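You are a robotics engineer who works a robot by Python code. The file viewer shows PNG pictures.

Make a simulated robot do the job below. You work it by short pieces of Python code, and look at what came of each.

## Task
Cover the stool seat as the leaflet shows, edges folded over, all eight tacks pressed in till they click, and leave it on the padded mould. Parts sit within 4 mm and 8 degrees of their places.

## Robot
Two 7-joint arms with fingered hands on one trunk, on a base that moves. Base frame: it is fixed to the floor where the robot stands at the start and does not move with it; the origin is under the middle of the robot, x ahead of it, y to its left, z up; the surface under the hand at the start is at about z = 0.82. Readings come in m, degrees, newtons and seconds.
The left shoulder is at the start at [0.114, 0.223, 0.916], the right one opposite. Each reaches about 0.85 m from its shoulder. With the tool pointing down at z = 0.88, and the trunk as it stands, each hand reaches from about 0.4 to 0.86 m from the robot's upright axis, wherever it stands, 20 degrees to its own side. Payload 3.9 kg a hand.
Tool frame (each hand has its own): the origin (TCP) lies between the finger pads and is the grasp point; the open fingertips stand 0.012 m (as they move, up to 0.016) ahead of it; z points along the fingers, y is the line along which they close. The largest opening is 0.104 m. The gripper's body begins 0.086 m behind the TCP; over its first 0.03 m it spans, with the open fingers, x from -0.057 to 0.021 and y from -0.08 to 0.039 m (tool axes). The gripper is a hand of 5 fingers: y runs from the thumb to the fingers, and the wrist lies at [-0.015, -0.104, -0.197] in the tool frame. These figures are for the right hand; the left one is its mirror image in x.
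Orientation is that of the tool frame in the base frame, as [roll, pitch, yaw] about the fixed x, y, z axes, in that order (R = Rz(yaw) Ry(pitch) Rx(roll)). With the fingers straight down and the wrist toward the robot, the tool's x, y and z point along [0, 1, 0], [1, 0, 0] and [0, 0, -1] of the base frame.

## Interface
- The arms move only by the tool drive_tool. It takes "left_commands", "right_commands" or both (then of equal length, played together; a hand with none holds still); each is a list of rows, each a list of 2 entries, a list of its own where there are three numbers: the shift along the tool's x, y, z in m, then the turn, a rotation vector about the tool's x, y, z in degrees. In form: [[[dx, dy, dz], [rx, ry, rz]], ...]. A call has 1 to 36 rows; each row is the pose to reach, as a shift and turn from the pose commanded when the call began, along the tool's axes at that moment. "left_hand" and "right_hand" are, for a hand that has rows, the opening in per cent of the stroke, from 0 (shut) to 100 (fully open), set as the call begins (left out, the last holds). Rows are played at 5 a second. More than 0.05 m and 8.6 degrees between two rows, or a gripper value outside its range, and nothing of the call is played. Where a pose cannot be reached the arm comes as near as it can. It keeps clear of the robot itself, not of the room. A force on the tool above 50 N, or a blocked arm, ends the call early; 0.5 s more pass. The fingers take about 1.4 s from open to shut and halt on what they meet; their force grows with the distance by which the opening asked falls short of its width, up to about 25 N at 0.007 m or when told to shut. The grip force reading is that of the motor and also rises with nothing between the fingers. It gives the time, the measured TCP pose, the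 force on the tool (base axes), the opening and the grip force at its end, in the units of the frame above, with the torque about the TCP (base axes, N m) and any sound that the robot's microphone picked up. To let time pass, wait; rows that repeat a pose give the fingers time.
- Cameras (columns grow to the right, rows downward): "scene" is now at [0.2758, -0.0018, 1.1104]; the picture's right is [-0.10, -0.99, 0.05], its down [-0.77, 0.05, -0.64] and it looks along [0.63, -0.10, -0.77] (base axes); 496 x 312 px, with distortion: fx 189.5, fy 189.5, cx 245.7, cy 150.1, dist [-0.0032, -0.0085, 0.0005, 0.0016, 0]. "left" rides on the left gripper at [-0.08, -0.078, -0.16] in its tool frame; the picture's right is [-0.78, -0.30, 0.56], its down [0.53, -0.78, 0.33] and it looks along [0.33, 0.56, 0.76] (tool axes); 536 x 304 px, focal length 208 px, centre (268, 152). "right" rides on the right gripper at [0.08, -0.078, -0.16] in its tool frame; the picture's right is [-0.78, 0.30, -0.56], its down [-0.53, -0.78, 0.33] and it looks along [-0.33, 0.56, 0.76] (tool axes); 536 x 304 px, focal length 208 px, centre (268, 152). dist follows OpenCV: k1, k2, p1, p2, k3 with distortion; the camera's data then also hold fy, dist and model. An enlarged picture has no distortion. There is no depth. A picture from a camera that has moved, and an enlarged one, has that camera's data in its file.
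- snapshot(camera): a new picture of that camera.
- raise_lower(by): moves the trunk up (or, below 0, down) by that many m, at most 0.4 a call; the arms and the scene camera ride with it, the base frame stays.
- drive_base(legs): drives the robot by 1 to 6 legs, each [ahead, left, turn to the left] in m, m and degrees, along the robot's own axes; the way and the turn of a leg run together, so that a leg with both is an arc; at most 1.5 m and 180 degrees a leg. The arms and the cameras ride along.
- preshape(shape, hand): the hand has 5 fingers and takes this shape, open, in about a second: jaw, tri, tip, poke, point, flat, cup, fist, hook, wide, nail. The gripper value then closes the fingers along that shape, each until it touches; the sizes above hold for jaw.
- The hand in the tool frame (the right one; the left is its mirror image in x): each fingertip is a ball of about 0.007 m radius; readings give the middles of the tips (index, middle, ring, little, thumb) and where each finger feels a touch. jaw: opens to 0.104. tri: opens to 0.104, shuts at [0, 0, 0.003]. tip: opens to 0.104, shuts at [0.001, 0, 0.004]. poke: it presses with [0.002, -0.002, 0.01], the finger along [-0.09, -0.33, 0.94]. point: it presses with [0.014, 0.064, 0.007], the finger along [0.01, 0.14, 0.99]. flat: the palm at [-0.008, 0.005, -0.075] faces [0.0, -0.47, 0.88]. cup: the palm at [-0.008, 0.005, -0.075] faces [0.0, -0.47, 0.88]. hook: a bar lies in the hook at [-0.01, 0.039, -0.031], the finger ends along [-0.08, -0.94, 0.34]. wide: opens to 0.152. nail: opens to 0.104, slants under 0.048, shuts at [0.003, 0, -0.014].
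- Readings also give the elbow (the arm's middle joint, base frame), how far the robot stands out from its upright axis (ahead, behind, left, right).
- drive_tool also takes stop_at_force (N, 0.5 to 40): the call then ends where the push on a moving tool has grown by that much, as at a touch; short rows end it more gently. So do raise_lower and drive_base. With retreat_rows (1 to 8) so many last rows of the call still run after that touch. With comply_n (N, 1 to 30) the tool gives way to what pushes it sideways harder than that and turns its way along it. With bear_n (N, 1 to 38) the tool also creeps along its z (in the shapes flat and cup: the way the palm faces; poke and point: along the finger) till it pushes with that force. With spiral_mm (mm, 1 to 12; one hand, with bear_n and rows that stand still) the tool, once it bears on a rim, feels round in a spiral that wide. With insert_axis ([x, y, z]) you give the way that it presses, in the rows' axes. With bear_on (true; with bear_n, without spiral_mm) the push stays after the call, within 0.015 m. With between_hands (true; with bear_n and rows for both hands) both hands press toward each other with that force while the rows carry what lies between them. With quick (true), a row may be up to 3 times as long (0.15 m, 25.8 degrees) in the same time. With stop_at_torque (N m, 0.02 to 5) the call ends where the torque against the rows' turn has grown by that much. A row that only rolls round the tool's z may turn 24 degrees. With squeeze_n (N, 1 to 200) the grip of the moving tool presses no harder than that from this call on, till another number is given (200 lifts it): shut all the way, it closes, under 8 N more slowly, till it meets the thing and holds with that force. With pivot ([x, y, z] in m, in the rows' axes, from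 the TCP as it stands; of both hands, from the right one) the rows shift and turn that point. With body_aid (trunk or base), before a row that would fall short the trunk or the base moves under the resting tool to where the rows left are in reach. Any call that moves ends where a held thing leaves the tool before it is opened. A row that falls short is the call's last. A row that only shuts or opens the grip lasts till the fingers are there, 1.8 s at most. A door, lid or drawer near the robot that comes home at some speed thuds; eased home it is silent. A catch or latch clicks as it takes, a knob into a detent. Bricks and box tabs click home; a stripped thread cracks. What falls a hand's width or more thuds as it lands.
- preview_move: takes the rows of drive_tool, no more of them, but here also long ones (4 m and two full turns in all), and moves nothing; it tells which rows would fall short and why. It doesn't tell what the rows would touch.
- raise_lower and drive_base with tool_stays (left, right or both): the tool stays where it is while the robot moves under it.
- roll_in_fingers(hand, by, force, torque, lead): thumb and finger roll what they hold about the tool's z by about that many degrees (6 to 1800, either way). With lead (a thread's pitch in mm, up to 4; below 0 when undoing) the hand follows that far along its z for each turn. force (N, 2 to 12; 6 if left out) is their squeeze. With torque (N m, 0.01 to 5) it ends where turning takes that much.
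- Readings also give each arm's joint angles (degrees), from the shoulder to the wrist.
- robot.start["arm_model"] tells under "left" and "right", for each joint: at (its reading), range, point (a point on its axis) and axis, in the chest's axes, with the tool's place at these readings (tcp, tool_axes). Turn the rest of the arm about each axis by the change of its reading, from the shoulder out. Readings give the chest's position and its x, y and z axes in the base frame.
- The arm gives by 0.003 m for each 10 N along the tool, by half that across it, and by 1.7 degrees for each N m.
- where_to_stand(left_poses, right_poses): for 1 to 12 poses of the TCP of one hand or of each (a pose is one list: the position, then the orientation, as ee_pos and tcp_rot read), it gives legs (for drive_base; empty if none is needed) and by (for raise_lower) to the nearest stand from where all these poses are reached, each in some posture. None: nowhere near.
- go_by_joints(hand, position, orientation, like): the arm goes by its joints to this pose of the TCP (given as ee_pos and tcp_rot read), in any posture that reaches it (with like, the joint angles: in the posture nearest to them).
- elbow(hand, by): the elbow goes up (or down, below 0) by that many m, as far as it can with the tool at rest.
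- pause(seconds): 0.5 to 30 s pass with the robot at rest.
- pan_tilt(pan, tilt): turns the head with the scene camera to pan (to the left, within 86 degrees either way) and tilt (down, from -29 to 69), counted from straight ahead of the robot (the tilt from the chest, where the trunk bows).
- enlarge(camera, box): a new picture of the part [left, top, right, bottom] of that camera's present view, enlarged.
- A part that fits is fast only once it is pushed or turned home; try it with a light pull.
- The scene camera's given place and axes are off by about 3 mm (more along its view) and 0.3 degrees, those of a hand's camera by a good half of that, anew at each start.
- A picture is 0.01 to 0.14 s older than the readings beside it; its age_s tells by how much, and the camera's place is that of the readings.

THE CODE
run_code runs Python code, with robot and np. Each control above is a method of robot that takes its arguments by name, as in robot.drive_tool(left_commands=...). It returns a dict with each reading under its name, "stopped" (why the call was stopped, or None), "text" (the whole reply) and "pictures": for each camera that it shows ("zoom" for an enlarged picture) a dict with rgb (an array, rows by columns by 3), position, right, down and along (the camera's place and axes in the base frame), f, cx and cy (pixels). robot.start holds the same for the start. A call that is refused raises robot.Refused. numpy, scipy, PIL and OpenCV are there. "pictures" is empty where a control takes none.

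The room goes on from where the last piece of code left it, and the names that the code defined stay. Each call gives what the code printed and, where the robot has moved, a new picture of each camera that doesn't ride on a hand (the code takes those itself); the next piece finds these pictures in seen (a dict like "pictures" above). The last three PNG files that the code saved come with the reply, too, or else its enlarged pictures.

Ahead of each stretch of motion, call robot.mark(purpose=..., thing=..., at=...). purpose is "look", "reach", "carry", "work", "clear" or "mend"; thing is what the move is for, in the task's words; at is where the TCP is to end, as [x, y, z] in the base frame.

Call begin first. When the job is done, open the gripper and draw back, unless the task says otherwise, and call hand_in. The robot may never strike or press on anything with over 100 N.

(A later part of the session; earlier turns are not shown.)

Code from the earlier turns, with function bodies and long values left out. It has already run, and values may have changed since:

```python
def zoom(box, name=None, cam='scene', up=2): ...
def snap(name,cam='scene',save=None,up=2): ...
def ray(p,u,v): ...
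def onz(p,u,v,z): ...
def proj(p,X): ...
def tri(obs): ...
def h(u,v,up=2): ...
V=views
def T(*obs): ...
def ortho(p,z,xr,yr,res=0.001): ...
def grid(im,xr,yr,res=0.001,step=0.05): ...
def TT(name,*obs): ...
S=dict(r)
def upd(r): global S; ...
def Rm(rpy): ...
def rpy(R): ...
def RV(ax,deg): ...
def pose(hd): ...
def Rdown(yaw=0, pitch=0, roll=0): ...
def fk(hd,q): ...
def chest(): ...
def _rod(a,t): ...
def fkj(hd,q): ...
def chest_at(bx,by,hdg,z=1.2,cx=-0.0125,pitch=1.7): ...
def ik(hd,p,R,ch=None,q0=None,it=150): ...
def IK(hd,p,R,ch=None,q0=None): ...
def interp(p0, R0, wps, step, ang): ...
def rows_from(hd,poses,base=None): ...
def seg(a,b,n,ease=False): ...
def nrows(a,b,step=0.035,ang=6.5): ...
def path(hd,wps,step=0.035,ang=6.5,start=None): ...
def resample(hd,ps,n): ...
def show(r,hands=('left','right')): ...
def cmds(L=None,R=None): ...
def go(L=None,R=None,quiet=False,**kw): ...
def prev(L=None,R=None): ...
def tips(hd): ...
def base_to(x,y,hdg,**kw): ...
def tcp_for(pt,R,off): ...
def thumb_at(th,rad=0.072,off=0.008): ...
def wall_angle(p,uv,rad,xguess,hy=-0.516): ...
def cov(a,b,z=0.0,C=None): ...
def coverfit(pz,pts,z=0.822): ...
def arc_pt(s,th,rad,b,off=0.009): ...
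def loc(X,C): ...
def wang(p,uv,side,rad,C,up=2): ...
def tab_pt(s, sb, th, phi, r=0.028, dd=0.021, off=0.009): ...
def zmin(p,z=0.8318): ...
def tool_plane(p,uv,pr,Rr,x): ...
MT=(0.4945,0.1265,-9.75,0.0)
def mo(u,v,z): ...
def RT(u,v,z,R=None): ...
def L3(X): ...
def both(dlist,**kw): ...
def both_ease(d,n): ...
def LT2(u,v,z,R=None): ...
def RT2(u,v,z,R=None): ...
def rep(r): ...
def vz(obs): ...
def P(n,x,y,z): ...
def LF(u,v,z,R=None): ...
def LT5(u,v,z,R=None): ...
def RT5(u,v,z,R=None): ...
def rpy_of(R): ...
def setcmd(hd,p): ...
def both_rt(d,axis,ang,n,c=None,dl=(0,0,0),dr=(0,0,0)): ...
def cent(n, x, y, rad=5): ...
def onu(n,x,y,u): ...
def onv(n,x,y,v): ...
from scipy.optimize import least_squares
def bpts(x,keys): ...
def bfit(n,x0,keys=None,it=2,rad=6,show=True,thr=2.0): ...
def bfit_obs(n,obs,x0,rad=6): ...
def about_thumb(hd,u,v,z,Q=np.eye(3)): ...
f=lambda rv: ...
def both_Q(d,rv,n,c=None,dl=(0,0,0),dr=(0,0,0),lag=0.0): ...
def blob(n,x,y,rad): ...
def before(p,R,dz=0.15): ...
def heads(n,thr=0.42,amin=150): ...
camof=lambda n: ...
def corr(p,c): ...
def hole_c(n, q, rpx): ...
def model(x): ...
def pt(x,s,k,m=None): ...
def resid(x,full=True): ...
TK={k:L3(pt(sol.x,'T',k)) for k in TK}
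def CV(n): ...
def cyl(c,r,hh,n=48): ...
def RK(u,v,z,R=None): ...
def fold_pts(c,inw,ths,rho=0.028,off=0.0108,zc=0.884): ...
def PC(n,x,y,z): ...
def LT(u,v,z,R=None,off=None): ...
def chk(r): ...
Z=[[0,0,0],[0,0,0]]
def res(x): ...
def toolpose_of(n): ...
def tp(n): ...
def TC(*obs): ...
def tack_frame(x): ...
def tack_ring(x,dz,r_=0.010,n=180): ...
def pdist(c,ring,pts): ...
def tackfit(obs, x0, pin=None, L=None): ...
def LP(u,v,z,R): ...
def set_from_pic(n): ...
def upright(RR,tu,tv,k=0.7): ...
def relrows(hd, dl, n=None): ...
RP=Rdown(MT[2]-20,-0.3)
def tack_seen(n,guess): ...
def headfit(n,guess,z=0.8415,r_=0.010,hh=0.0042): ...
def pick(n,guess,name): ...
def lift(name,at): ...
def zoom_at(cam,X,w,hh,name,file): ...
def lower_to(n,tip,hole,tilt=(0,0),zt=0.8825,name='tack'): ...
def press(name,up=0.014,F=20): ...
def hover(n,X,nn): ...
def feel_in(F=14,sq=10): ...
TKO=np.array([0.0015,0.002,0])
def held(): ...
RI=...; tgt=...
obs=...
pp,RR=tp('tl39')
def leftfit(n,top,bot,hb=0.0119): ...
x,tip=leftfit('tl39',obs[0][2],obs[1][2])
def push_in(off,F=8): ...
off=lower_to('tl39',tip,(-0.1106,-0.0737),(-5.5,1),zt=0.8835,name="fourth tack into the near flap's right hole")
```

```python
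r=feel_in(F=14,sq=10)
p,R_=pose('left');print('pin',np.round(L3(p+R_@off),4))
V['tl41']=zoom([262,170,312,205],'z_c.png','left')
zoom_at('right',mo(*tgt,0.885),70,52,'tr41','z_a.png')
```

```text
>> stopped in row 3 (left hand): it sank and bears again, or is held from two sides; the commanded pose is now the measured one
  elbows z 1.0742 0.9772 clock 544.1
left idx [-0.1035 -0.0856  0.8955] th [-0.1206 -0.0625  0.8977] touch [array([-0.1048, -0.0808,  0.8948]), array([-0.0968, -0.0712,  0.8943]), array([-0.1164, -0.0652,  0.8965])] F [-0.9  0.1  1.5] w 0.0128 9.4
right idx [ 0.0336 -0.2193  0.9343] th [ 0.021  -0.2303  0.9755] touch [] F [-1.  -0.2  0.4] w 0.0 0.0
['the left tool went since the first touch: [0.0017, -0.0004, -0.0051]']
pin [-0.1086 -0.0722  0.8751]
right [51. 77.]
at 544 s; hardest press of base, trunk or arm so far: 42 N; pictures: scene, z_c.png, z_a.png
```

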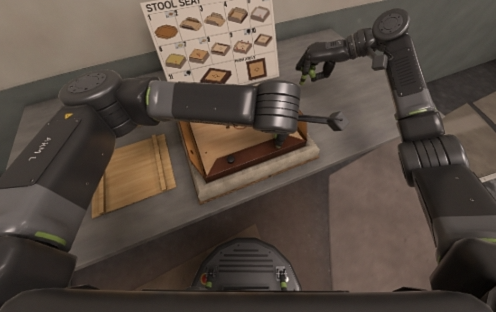

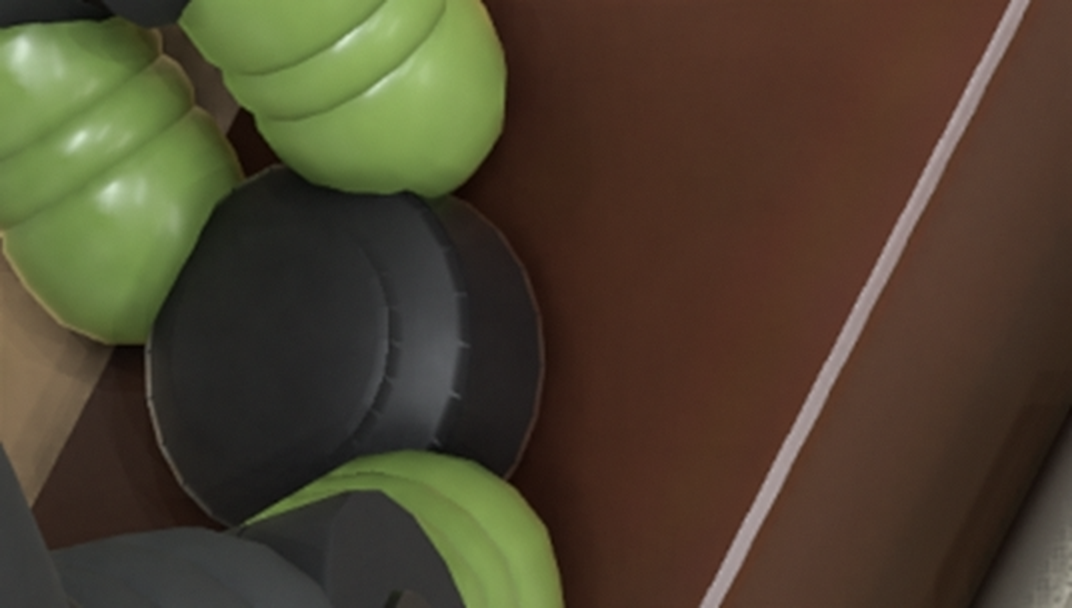

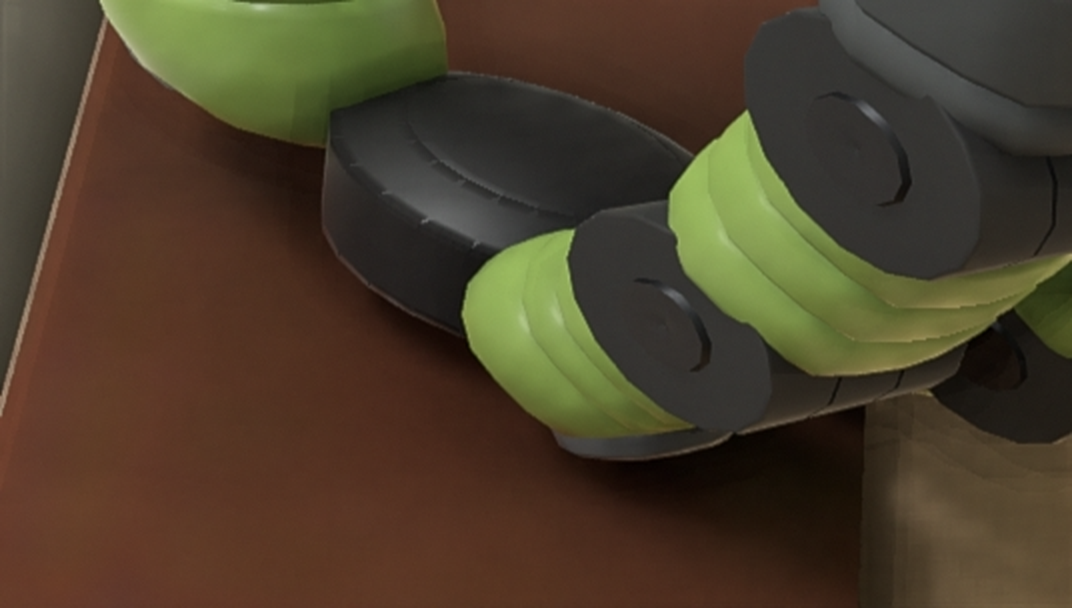

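```python
r=press("fourth tack pressed home",up=0.012)
zoom_at('right',mo(*tgt,0.885),70,52,'tr42','z_a.png')
```

```text
elbows z 1.0804 0.9772 clock 545.9
  up [[-0.0988, -0.0884, 0.9044], [-0.0897, -0.0747, 0.9039], [-0.1243, -0.0613, 0.9079]] [-0.5, 0.3, 0.0] 0.0196
  >> heard: snap
  elbows z 1.0749 0.9772 clock 548.7
left idx [-0.1088 -0.0822  0.9014] th [-0.108  -0.0731  0.9021] touch [array([-0.103 , -0.0703,  0.8962]), array([-0.1095, -0.0751,  0.8974])] F [ 4.1 -1.4 18.4] w 0.0 15.2
right idx [ 0.0323 -0.2185  0.935 ] th [ 0.0197 -0.2295  0.9762] touch [] F [-0.2 -0.1 -0.2] w 0.0 0.1
[[-0.0079, 0.0031, 0.0032], [0.0097, 0.0052, 0.0033], [0.0248, -0.0046, -0.0651], [0.0367, -0.0057, -0.0704], [0.0001, -0.0014, 0.0025]] [2.43, -1.3, 15.66]
right [52. 77.]
at 549 s; hardest press of base, trunk or arm so far: 42 N; pictures: scene, z_a.png
```

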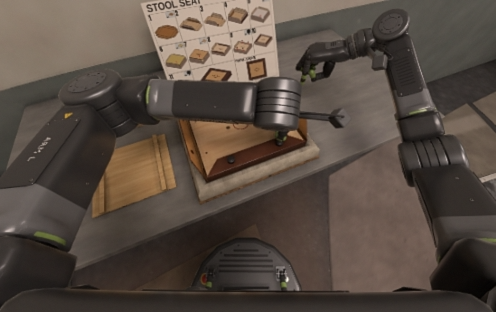

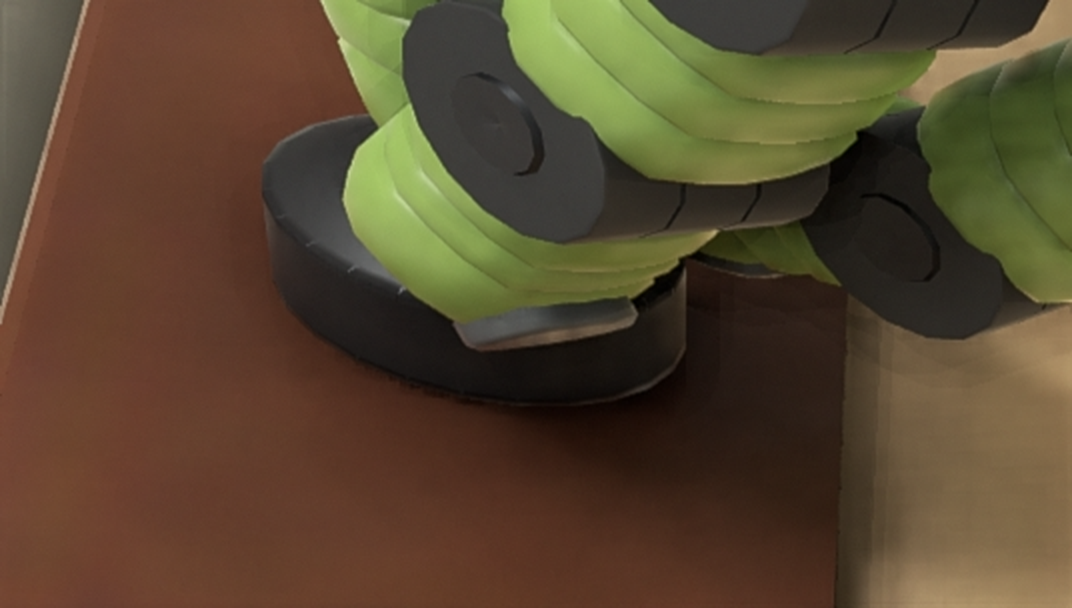

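```python
c=CV('sb37')
def onU(c,x,y,u):
    o,d=ray(c,*h(x,y));o=L3(o);d=RV([0,0,1],-MT[2])@d;return np.round(o+d*(u-o[0])/d[0],4)
for nm,q in (('R far tip',(667,63)),('R near tip',(831,272)),('L far tip',(128,220)),('L near tip',(207,490))):
    print(nm,[PC('sb37',*q,z).tolist() for z in (0.916,0.921)])
for nm,q in (('R far crease',(612,78)),('R near crease',(833,386)),('L far crease',(161,211)),('L near crease',(278,584))):
    print(nm,PC('sb37',*q,0.884))
print({k:PC('sb37',*q,0.881)[:2].tolist() for k,q in dict(LF=(232,284),LN=(291,451),RF=(628,162),RN=(724,302)).items()})
print({k:PC('sb37',*q,0.904)[:2].tolist() for k,q in dict(LF=(162,273),LN=(215,449),RF=(677,118),RN=(780,258)).items()})
```

```text
R far tip [[0.0965, -0.1662, 0.916], [0.0909, -0.1626, 0.921]]
R near tip [[-0.086, -0.1666, 0.916], [-0.0893, -0.1631, 0.921]]
L far tip [[0.0948, 0.1623, 0.916], [0.0893, 0.1618, 0.921]]
L near tip [[-0.0878, 0.1624, 0.916], [-0.091, 0.1619, 0.921]]
R far crease [ 0.1329 -0.1496  0.884 ]
R near crease [-0.1319 -0.1484  0.884 ]
L far crease [0.1301 0.1461 0.884 ]
L near crease [-0.1286  0.1471  0.884 ]
{'LF': [0.061, 0.1215], 'LN': [-0.0589, 0.1215], 'RF': [0.0617, -0.1263], 'RN': [-0.0585, -0.126]}
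{'LF': [0.0617, 0.1544], 'LN': [-0.0591, 0.1548], 'RF': [0.0622, -0.1568], 'RN': [-0.0588, -0.1555]}
at 549 s; hardest press of base, trunk or arm so far: 42 N; pictures: none, as the robot has not moved
```

```python
GO=(0,0.0005,0.003)
tk=TK['R2']+TKO
RH5=Rdown(MT[2]+70,19);RH6=Rdown(MT[2]+35,25);uR=0.03;uL=-0.079
Lp=path('left',[(*LT(-0.108,-0.073,0.925,RI),1),(*LT(-0.095,-0.058,0.952,RI),1),(*LT(-0.06,-0.02,0.968,RI),2),(*LT(0.08,0.14,0.970,RP),6),(*LT(0.19,0.235,0.968,RP),4),(*LT(0.28,0.256,0.945,RP),3),(*LT(tk[0],tk[1],0.91,RP),2),(*LT(tk[0],tk[1],0.895,RP),1),(*LT(tk[0],tk[1],0.882,RP),1)])
w=[(*RK(uR,-0.198,0.922,Rdown(MT[2]+60,19)),1),(*RK(uR,-0.186,0.910,Rdown(MT[2]+65,19)),1),(*RK(uR,-0.177,0.906,RH5),1)]
w+=[(*RK(*q,RH5),1) for q in fold_pts((uR,-0.1475),(0,1),[-18,0,18,36,52,66,78])]
w+=[(*RK(uR,-0.120,0.8945,RH5),1),(*RK(uR,-0.120,0.8935,RH5),1),(*RK(uR,-0.125,0.905,RH5),1),(*RK(uR,-0.132,0.922,RH5),1),(*RK(uR-0.005,-0.125,0.942,RH5),1),(*RK(uR-0.015,-0.095,0.955,RH5),1)]
w+=[(*RK(uL,0.145,0.957,RH6),7),(*RK(uL,0.172,0.945,RH6),1),(*RK(uL,0.180,0.925,RH6),1),(*RK(uL,0.178,0.909,RH6),1)]
Rp=path('right',w)
Lp=resample('left',Lp,len(Rp));print(len(Lp),len(Rp))
t=robot.preview_move(**cmds(Lp,Rp))['text'];print(t)
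```

```text
26 26
every row is in reach
left fingertips at the last pose, as now bent (base frame): [[0.83, 0.323, 0.872], [0.84, 0.336, 0.873], [0.84, 0.354, 0.941], [0.845, 0.365, 0.946], [0.83, 0.332, 0.874]]
right fingertips at the last pose, as now bent (base frame): [[0.445, 0.315, 0.909], [0.428, 0.295, 0.953], [0.428, 0.277, 0.959], [0.429, 0.264, 0.964], [0.424, 0.31, 0.948]]
at 549 s; hardest press of base, trunk or arm so far: 42 N; pictures: scene
```

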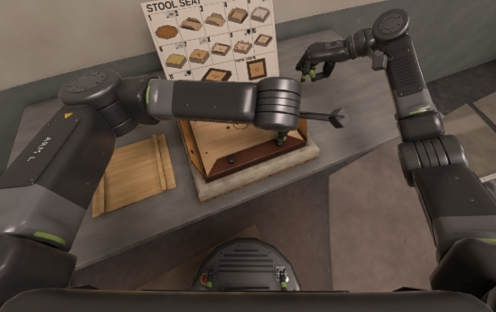

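```python
robot.mark(purpose="work",thing="right short flap folded in (right hand); left hand to the fifth tack",at=list(np.round(RK(uR,-0.120,0.8935,RH5)[0],4)))
Lp=path('left',[(*LT(-0.108,-0.073,0.925,RI),1),(*LT(-0.095,-0.058,0.952,RI),1),(*LT(-0.06,-0.02,0.968,RI),2),(*LT(0.08,0.14,0.970,RP),5),(*LT(0.19,0.235,0.968,RP),4),(*LT(0.28,0.256,0.945,RP),3),(*LT(tk[0],tk[1],0.91,RP),1),(*LT(tk[0],tk[1],0.882,RP),1)])
w1=[(*RK(uR,-0.198,0.922,Rdown(MT[2]+60,19)),2),(*RK(uR,-0.186,0.910,Rdown(MT[2]+65,19)),2),(*RK(uR,-0.177,0.906,RH5),2)]
w1+=[(*RK(*q,RH5),1) for q in fold_pts((uR,-0.1475),(0,1),[-22,-8,6,20,33,45,57,68,77])]
w1+=[(*RK(uR,-0.120,0.8965,RH5),1),(*RK(uR,-0.120,0.8945,RH5),1),(*RK(uR,-0.120,0.8935,RH5),1)]
Rp=path('right',w1);print(len(Lp),len(Rp))
r=go(Lp,Rp,quiet=True,left_hand=26); chk(r); rep(r);print(np.round(L3(S['right_elbow']),3),np.round(L3(S['left_elbow']),3))
setcmd('right',Rp[-1])
V['tl43']=zoom([235,135,335,245],'z_c.png','left')
V['sb43']=zoom([175,70,315,185],'z_a.png','scene')
X=tack_seen('tl43',tk)
```

```text
18 18
  elbows z 1.0669 0.9546 clock 553.5
left idx [0.3123 0.2454 0.8718] th [0.2771 0.2665 0.873 ] touch [] F [-1.   0.4 -0.3] w 0.0256 0.1
right idx [ 0.03   -0.1199  0.8943] th [ 0.0194 -0.1379  0.9352] touch [array([ 0.029 , -0.1142,  0.8875])] F [0.3 0.9 2. ] w 0.0 0.0
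[-0.294 -0.238  0.955] [-0.03   0.503  1.067]
  blob [557.8 309.5] area 1.0 tcp [0.297  0.2577 0.8748] tack [0.3006 0.256  0.8415] in tool [-0.0005  0.0045  0.0332]
at 554 s; hardest press of base, trunk or arm so far: 42 N; pictures: scene, z_c.png, z_a.png
```

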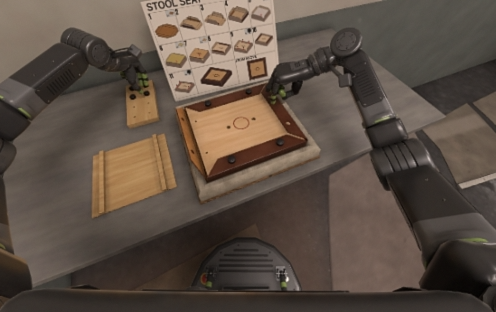

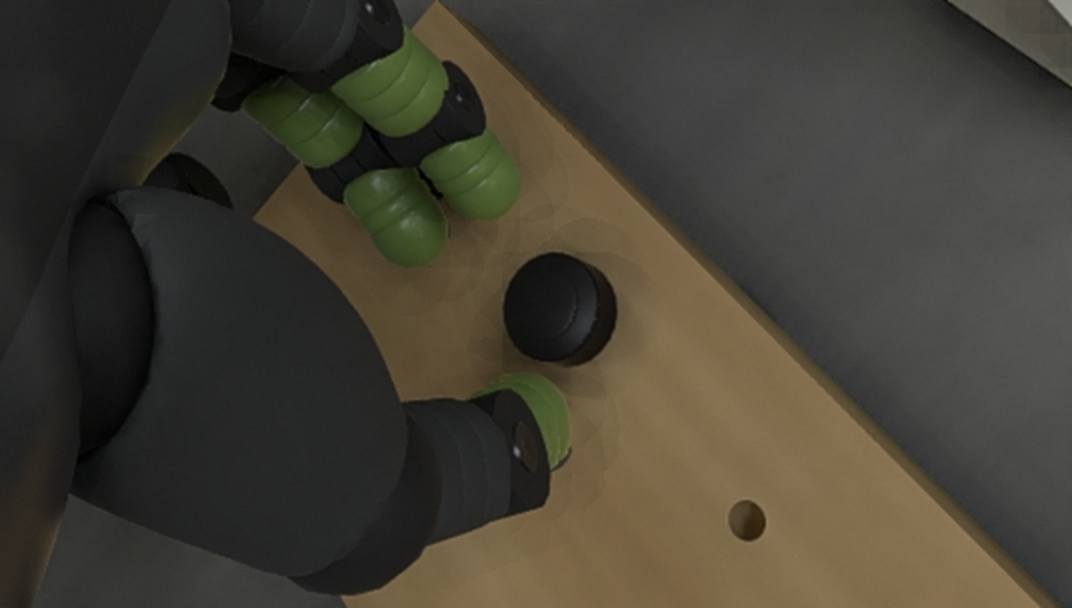

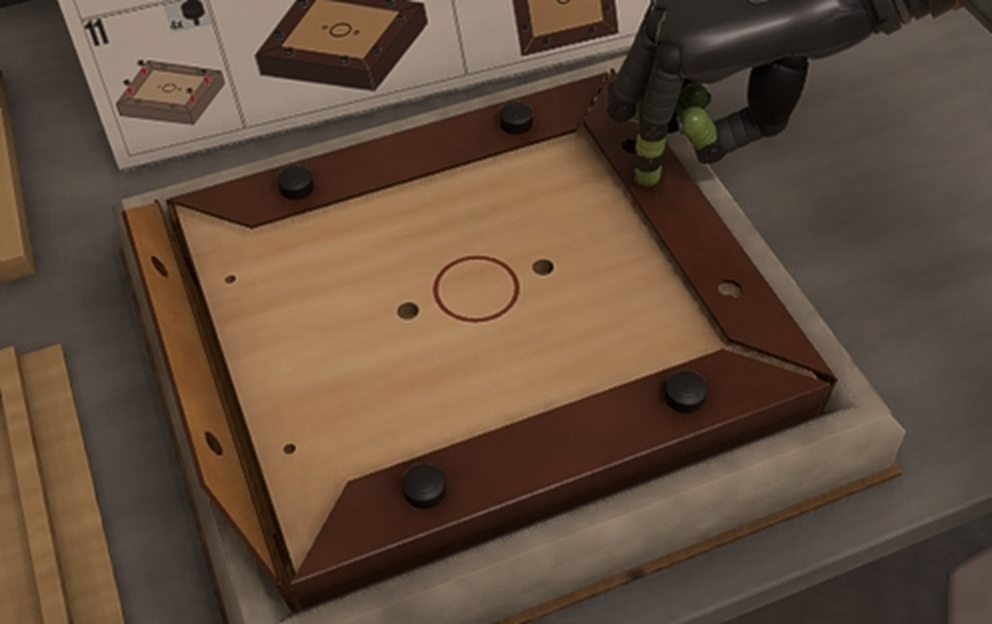

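```python
w=[(*RK(uR,-0.125,0.905,RH5),1),(*RK(uR,-0.132,0.922,RH5),1),(*RK(uR-0.005,-0.125,0.942,RH5),1),(*RK(uR-0.015,-0.095,0.955,RH5),1)]
w+=[(*RK(uL,0.145,0.957,RH6),7),(*RK(uL,0.172,0.945,RH6),1),(*RK(uL,0.181,0.925,RH6),1),(*RK(uL,0.179,0.909,RH6),1)]
Rp=path('right',w)
set_from_pic('tl43')
Lp=path('left',[(*LT(X[0],X[1],0.864,RP),4),(*LT(X[0],X[1],0.8515,RP),10)])
robot.mark(purpose="reach",thing="left short flap (right hand) and fifth tack (left hand)",at=list(np.round(RK(uL,0.179,0.909,RH6)[0],4)))
r=go(Lp,Rp,quiet=True); chk(r); rep(r);print(np.round(L3(S['right_elbow']),3),np.round(L3(S['left_elbow']),3))
setcmd('right',Rp[-1])
V['sb44']=zoom([160,100,260,200],'z_a.png','scene')
snap('rh44','right','z_b.png',2)
```

```text
elbows z 1.0588 0.8714 clock 557.0
left idx [0.318  0.2424 0.8529] th [0.2828 0.2635 0.8537] touch [] F [ 0.5 -0.1  0.4] w 0.0256 0.0
right idx [-0.0834  0.1789  0.909 ] th [-0.1027  0.1693  0.9485] touch [] F [-0.3 -0.8  0.1] w 0.0 0.0
[-0.314 -0.149  0.871] [-0.034  0.497  1.059]
at 557 s; hardest press of base, trunk or arm so far: 42 N; pictures: scene, z_a.png, z_b.png
```

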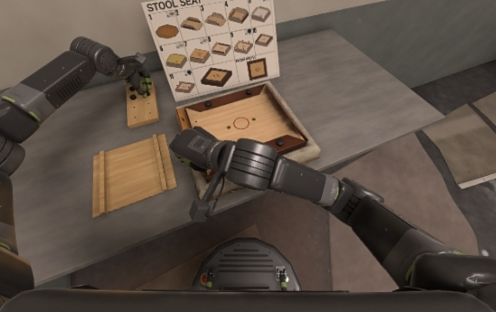

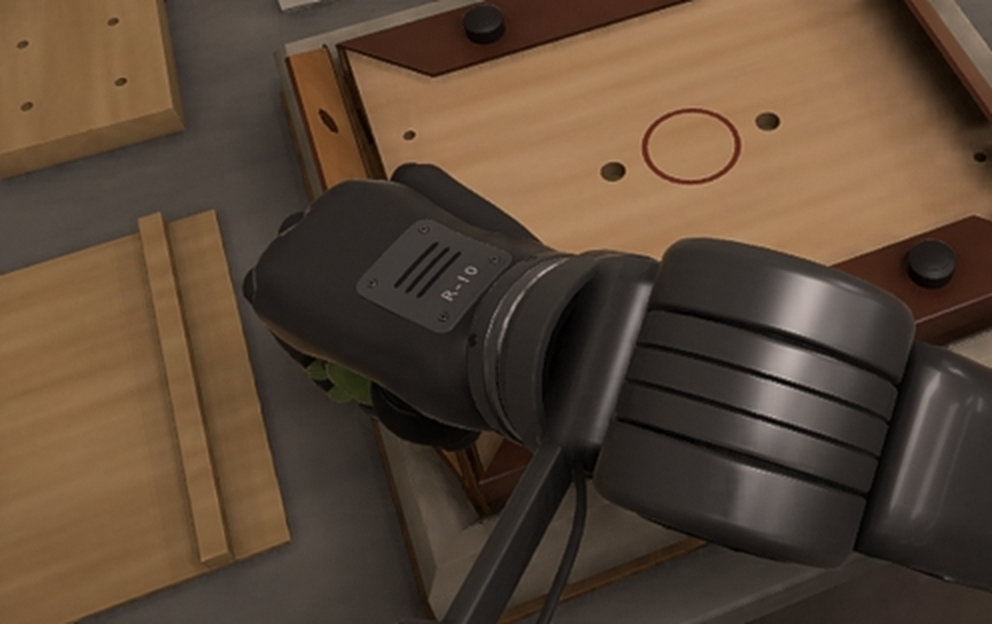

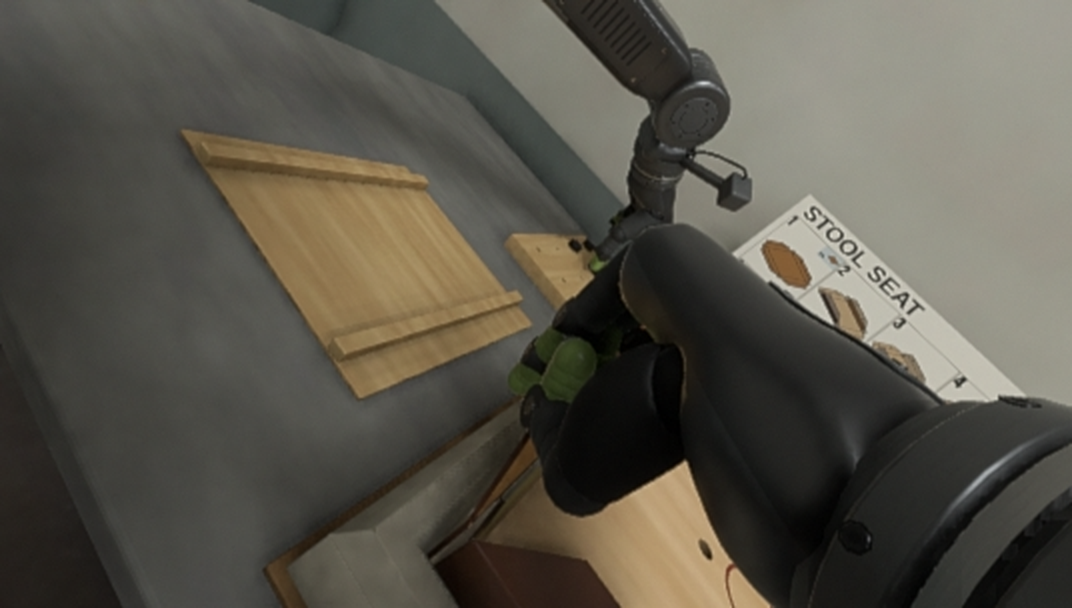

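```python
uL=-0.075
w=[(*RK(*q,RH6),1) for q in fold_pts((uL,0.1445),(0,-1),[-28,-10,8,25,41,55,68])]
Rp=path('right',w)
robot.mark(purpose="work",thing="left short flap folded in",at=list(np.round(RK(uL,0.116,0.892,RH6)[0],4)))
r=go(R=Rp,quiet=True); chk(r); rep(r);setcmd('right',Rp[-1])
Rq=path('right',[(*RK(*fold_pts((uL,0.1445),(0,-1),[78])[0],RH6),1),(*RK(uL,0.1165,0.8945,RH6),1),(*RK(uL,0.116,0.8915,RH6),1),(*RK(uL,0.116,0.890,RH6),1)])
r=go(R=Rq,quiet=True,stop_at_force=4); chk(r); rep(r);print(np.round(L3(S['right_elbow']),3))
V['sb45']=zoom([170,100,230,160],'z_a.png','scene')
snap('rh45','right','z_b.png',2)
V['tl45']=zoom([235,135,335,245],'z_c.png','left');X=tack_seen('tl45',tk)
```

```text
elbows z 1.0588 0.877 clock 558.9
left idx [0.3181 0.2428 0.8527] th [0.2829 0.2639 0.8535] touch [] F [0.1 0.6 0.5] w 0.0256 0.0
right idx [-0.0744  0.1229  0.904 ] th [-0.0951  0.1141  0.9429] touch [array([-0.0736,  0.1208,  0.8989])] F [-0.6  1.   2. ] w 0.0 0.1
  elbows z 1.0588 0.8716 clock 560.3
left idx [0.3174 0.2428 0.8529] th [0.2822 0.2639 0.8536] touch [] F [ 0.2  0.2 -0.2] w 0.0256 0.0
right idx [-0.076   0.1157  0.8925] th [-0.096   0.1065  0.9313] touch [array([-0.0739,  0.119 ,  0.8859])] F [-0.8  0.2  2.3] w 0.0 0.0
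[-0.354 -0.205  0.872]
  blob [509.  315.2] area 1.02 tcp [0.3008 0.256  0.8553] tack [0.3009 0.2567 0.8415] in tool [ 0.0006 -0.0001  0.0138]
at 560 s; hardest press of base, trunk or arm so far: 42 N; pictures: scene, z_a.png, z_b.png, z_c.png
```

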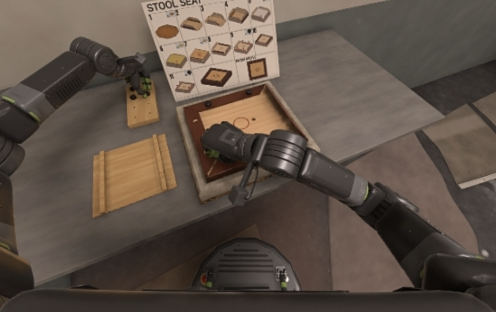

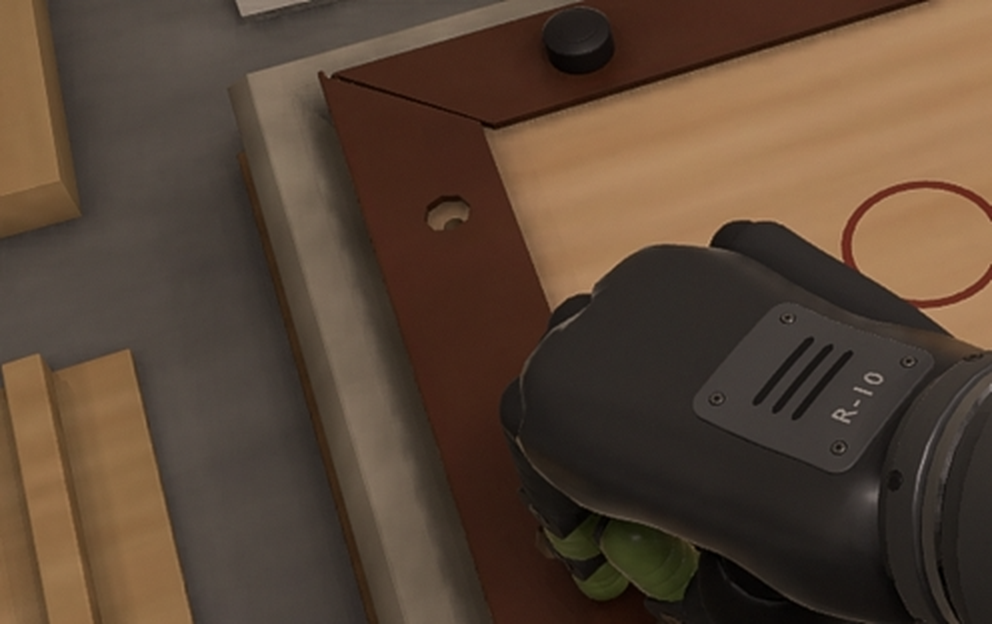

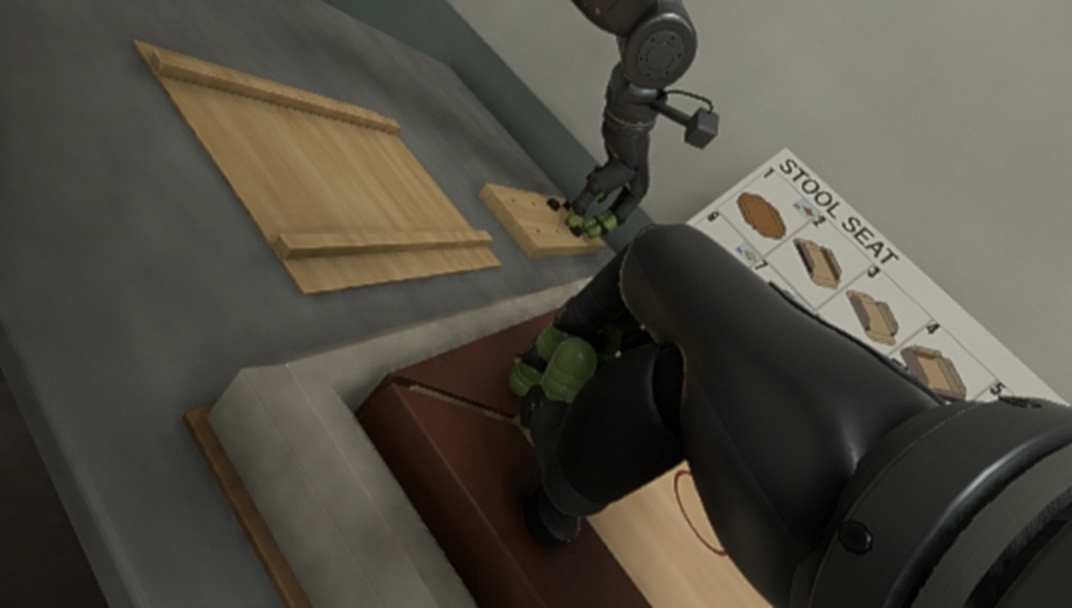

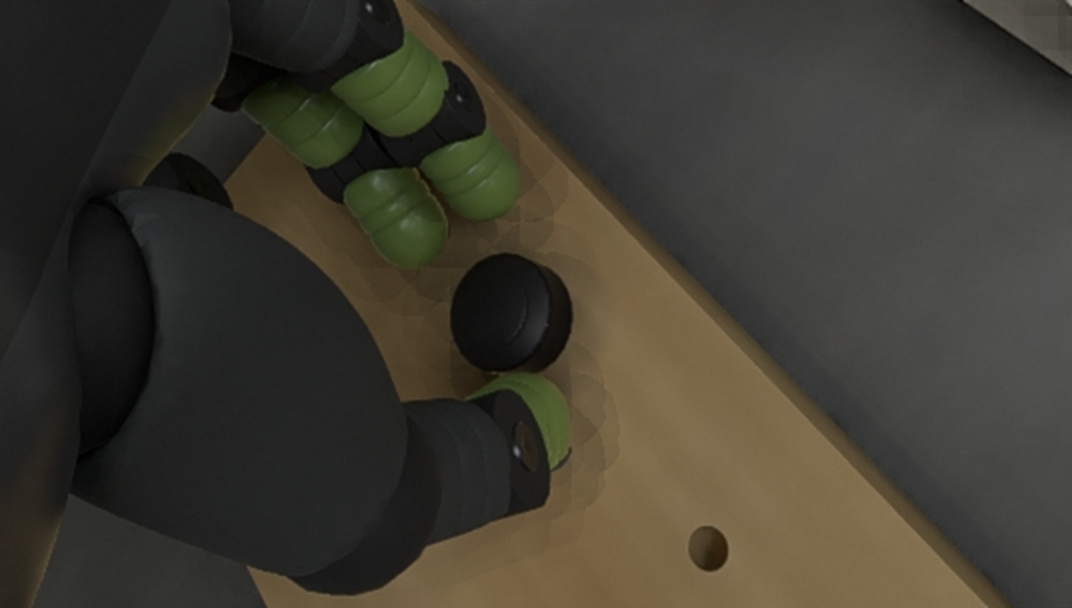

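```python
pick('tl45',tk,'fifth tack');lift('fifth tack',mo(0.061,0.121,0.905));print(held())
GO=(0,0,0.003);tgt=(0.061,0.1205);RI=Rdown(MT[2]-65,-0.3)
Lp=path('left',[(*LT(0.297,0.256,0.912,RP),1),(*LT(0.27,0.25,0.94,Rdown(MT[2]-26,-0.3)),1),(*LT(0.17,0.215,0.95,Rdown(MT[2]-48,-0.3)),4),(*LT(0.085,0.145,0.948,RI),4),(*LT(0.064,0.124,0.936,RI),1),(*LT(*tgt,0.926,RI),1)])
t=robot.preview_move(**cmds(Lp+[LT(*tgt,0.905,RI),LT(*tgt,0.890,RI)],None))['text'];print(t)
```

```text
blob [509.  315.2] shift [-0.0004 -0.0008  0.005 ]
  elbows z 1.0542 0.8726 clock 561.7
[[0.316, 0.2428, 0.8454], [0.3224, 0.2589, 0.8461], [0.2796, 0.2661, 0.8465]] [-0.5, 1.5, 5.8]
  elbows z 1.0552 0.8726 clock 563.0
[[0.3087, 0.2446, 0.8452], [0.3151, 0.2609, 0.8459], [0.2845, 0.2623, 0.8453]] [-2.4, 0.7, 7.2] 0.0113 [[-0.0088, 0.0125, 0.0048], [0.0087, 0.0129, 0.0042], [0.0252, -0.0068, -0.059], [0.0359, -0.0083, -0.0645], [-0.0004, -0.0163, 0.0049]]
  elbows z 1.0698 0.8726 clock 564.9
left idx [0.3087 0.2453 0.8821] th [0.2845 0.2621 0.884 ] touch [array([0.3053, 0.2499, 0.8834]), array([0.31  , 0.2605, 0.8828]), array([0.2898, 0.2629, 0.882 ])] F [ 0.1 -0.5  0. ] w 0.0112 5.0
right idx [-0.0754  0.1165  0.8924] th [-0.096   0.1067  0.9312] touch [array([-0.0753,  0.1159,  0.8861])] F [-0.7  0.6  2.6] w 0.0 0.0
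True
every row is in reach
left fingertips at the last pose, as now bent (base frame): [[0.569, 0.221, 0.889], [0.585, 0.224, 0.889], [0.597, 0.247, 0.957], [0.608, 0.25, 0.963], [0.57, 0.25, 0.89]]
at 565 s; hardest press of base, trunk or arm so far: 42 N; pictures: scene, z_b.png, z_c.png
```

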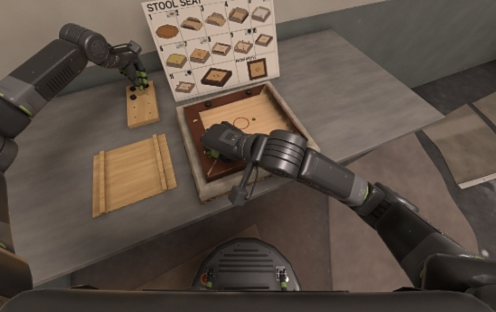

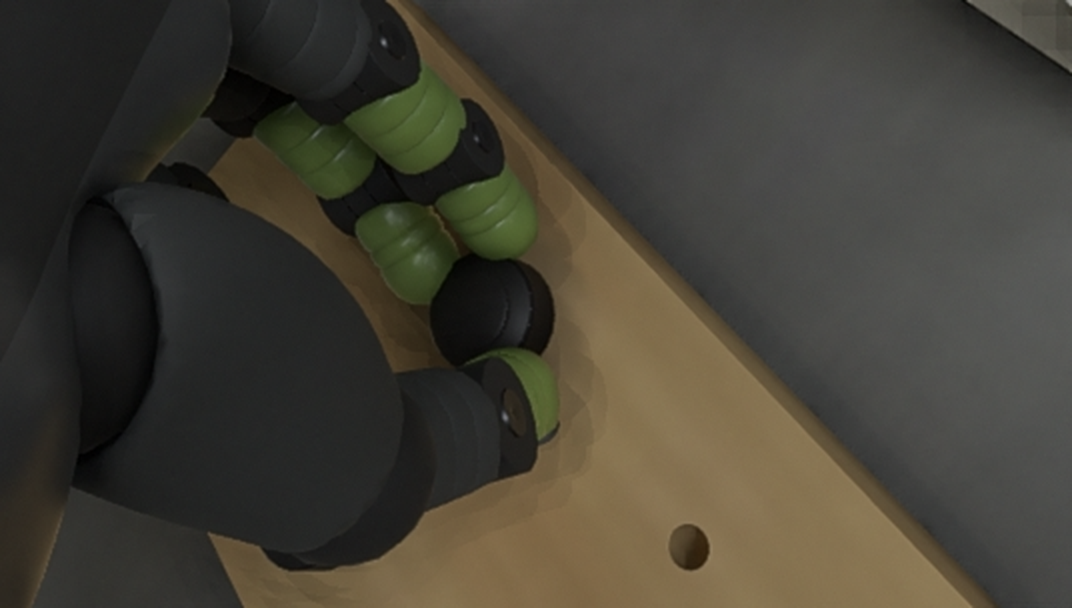

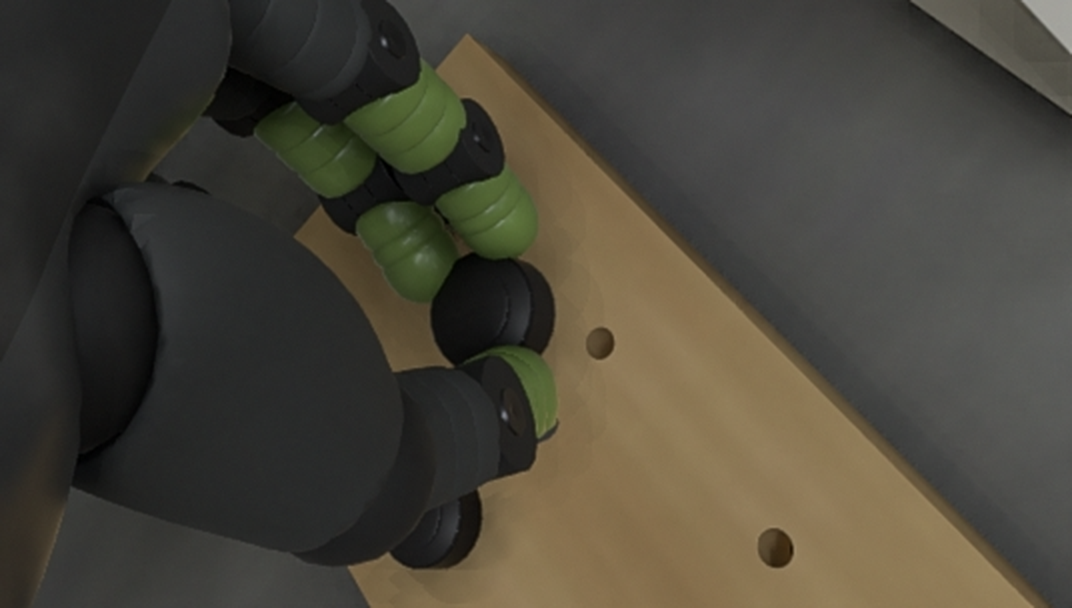

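```python
r=go(L=Lp,quiet=True); chk(r); rep(r)
V['tl46']=zoom([262,170,312,205],'z_c.png','left')
snap('rh46','right','z_b.png',2)
zoom_at('scene',mo(*tgt,0.902),40,28,'s46','z_a.png')
```

```text
elbows z 1.074 0.8726 clock 567.8
left idx [0.0556 0.1065 0.9232] th [0.0505 0.1355 0.9251] touch [array([0.0575, 0.1118, 0.9242]), array([0.0676, 0.1163, 0.9248]), array([0.055 , 0.1318, 0.9233])] F [-0.3 -0.6  0.7] w 0.0113 4.9
right idx [-0.083   0.1136  0.8916] th [-0.0957  0.107   0.9312] touch [array([-0.081 ,  0.1191,  0.8851])] F [0.5 0.3 2.3] w 0.0 0.0
scene [194. 116.]
at 568 s; hardest press of base, trunk or arm so far: 42 N; pictures: scene, z_c.png, z_b.png, z_a.png
```

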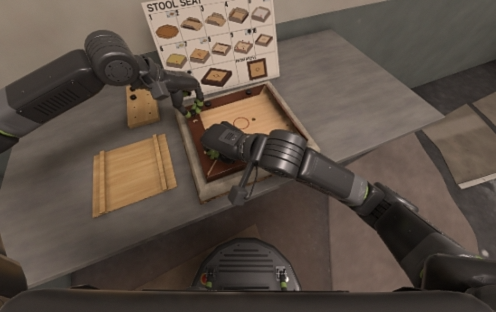

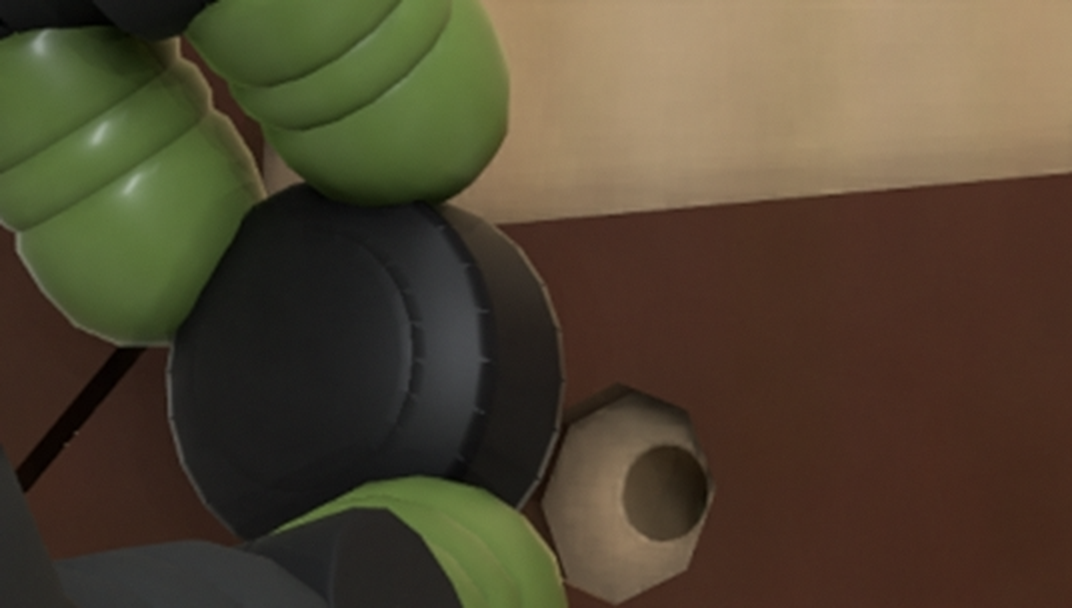

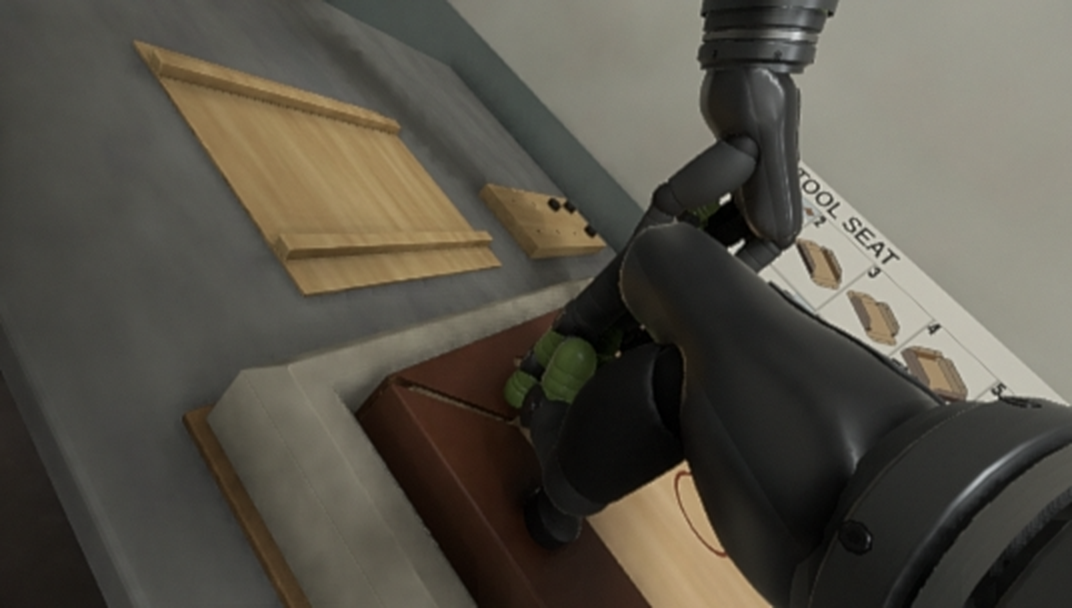

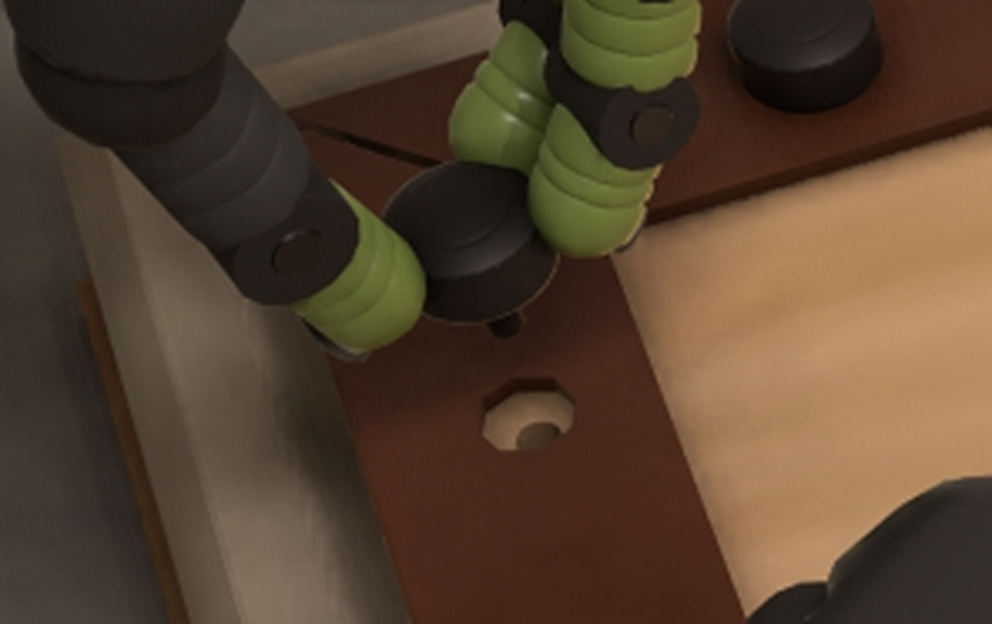

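```python
x,tip=leftfit('tl46',[(167,390),(178,450),(205,505),(240,538),(172,338),(250,208),(300,184),(438,208),(474,265),(491,335),(486,405),(462,470)],[(480,215),(525,255),(553,312),(565,375),(556,440),(532,495)])
hl=PC('tl46',665,493,0.8805);print('hole L',hl,'S',PC('s46',537,437,0.8805),'pin by scene',PC('s46',505,325,tip[2]))
off=lower_to('tl46',tip,hl,(x[3],x[4]),zt=0.8835,name="fifth tack into the left flap's far hole")
q=push_in(off)
V['tl47']=zoom([262,170,312,205],'z_c.png','left')
zoom_at('scene',mo(*tgt,0.892),40,28,'s47','z_a.png')
```

```text
tl46 head [0.0578 0.1213 0.9169] tilt [-2.7  3.4] tip [0.0584 0.1206 0.9047] in tool [-0.0003 -0.0001  0.0241] rms 0.22
hole L [0.06   0.1217 0.8805] S [0.0596 0.1219 0.8805] pin by scene [0.0572 0.1209 0.9047]
  elbows z 1.0687 0.8726 clock 569.4
F [-0.1, 0.3, 0.2] pin [0.0615 0.121  0.8838]
  elbows z 1.066 0.8726 clock 570.5
pin [0.0607 0.1201 0.877 ] F [-0.7, 1.4, 3.8] w 0.0126 balls z [0.8958 0.8968 0.8989]
scene [195. 119.]
at 570 s; hardest press of base, trunk or arm so far: 42 N; pictures: scene, z_c.png, z_a.png
```

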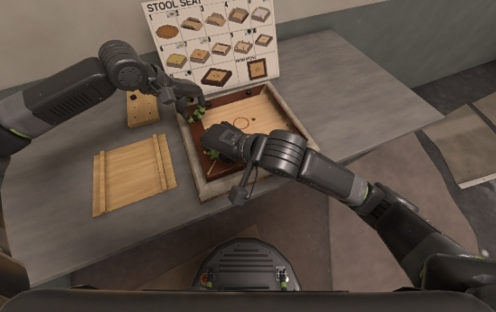

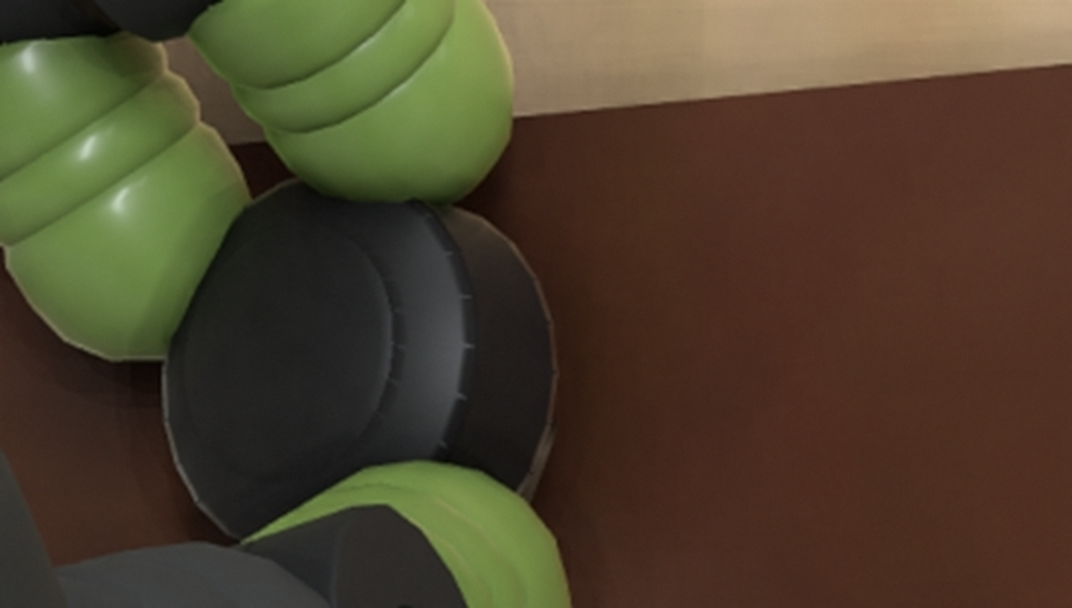

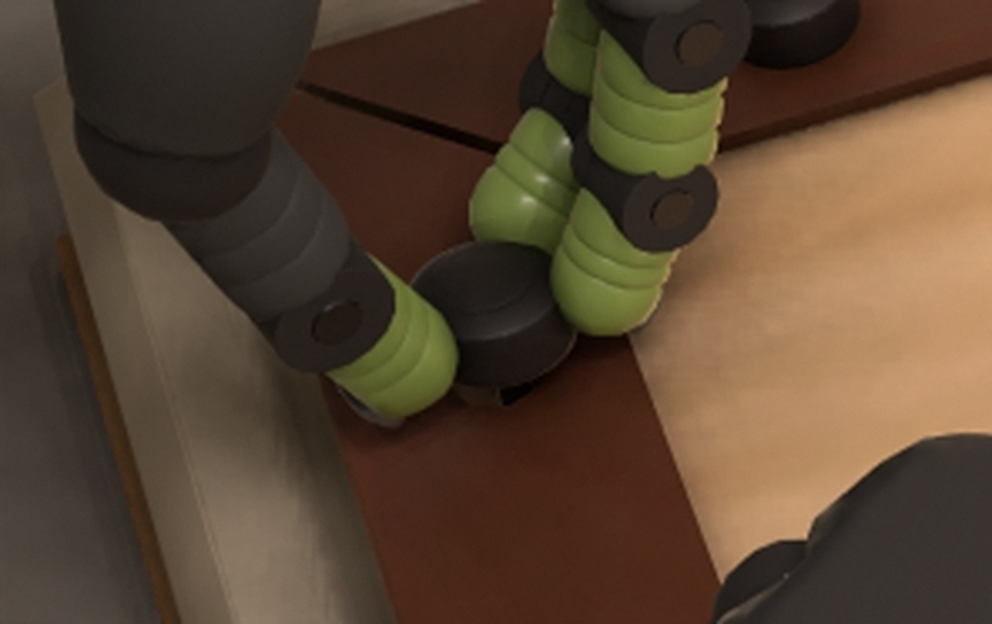

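```python
r=upd(robot.drive_tool(left_commands=[Z,Z,Z],bear_n=10)); chk(r)
p,R_=pose('left');q=L3(p+R_@off);print('pin',np.round(q,4),'F',S['left_force'],'w',S['left_width'],'balls z',np.round(tips('left')[[0,1,4],2],4));rep(r)
V['tl48']=zoom([262,170,312,205],'z_c.png','left')
zoom_at('scene',mo(*tgt,0.892),40,28,'s48','z_a.png')
```

```text
elbows z 1.0641 0.8726 clock 571.5
pin [0.0617 0.1219 0.876 ] F [-0.7, 1.6, 8.0] w 0.0122 balls z [0.8953 0.8959 0.8981]
left idx [0.0596 0.1074 0.8953] th [0.0576 0.1366 0.8981] touch [array([0.0602, 0.1123, 0.8963]), array([0.0724, 0.1176, 0.896 ]), array([0.0591, 0.1309, 0.8973])] F [-1.   1.5  8. ] w 0.0122 9.3
right idx [-0.0843  0.1135  0.8895] th [-0.0972  0.1066  0.9294] touch [array([-0.0808,  0.1176,  0.8836])] F [-0.7  0.5  1.6] w 0.0 0.0
scene [195. 118.]
at 572 s; hardest press of base, trunk or arm so far: 42 N; pictures: scene, z_c.png, z_a.png
```

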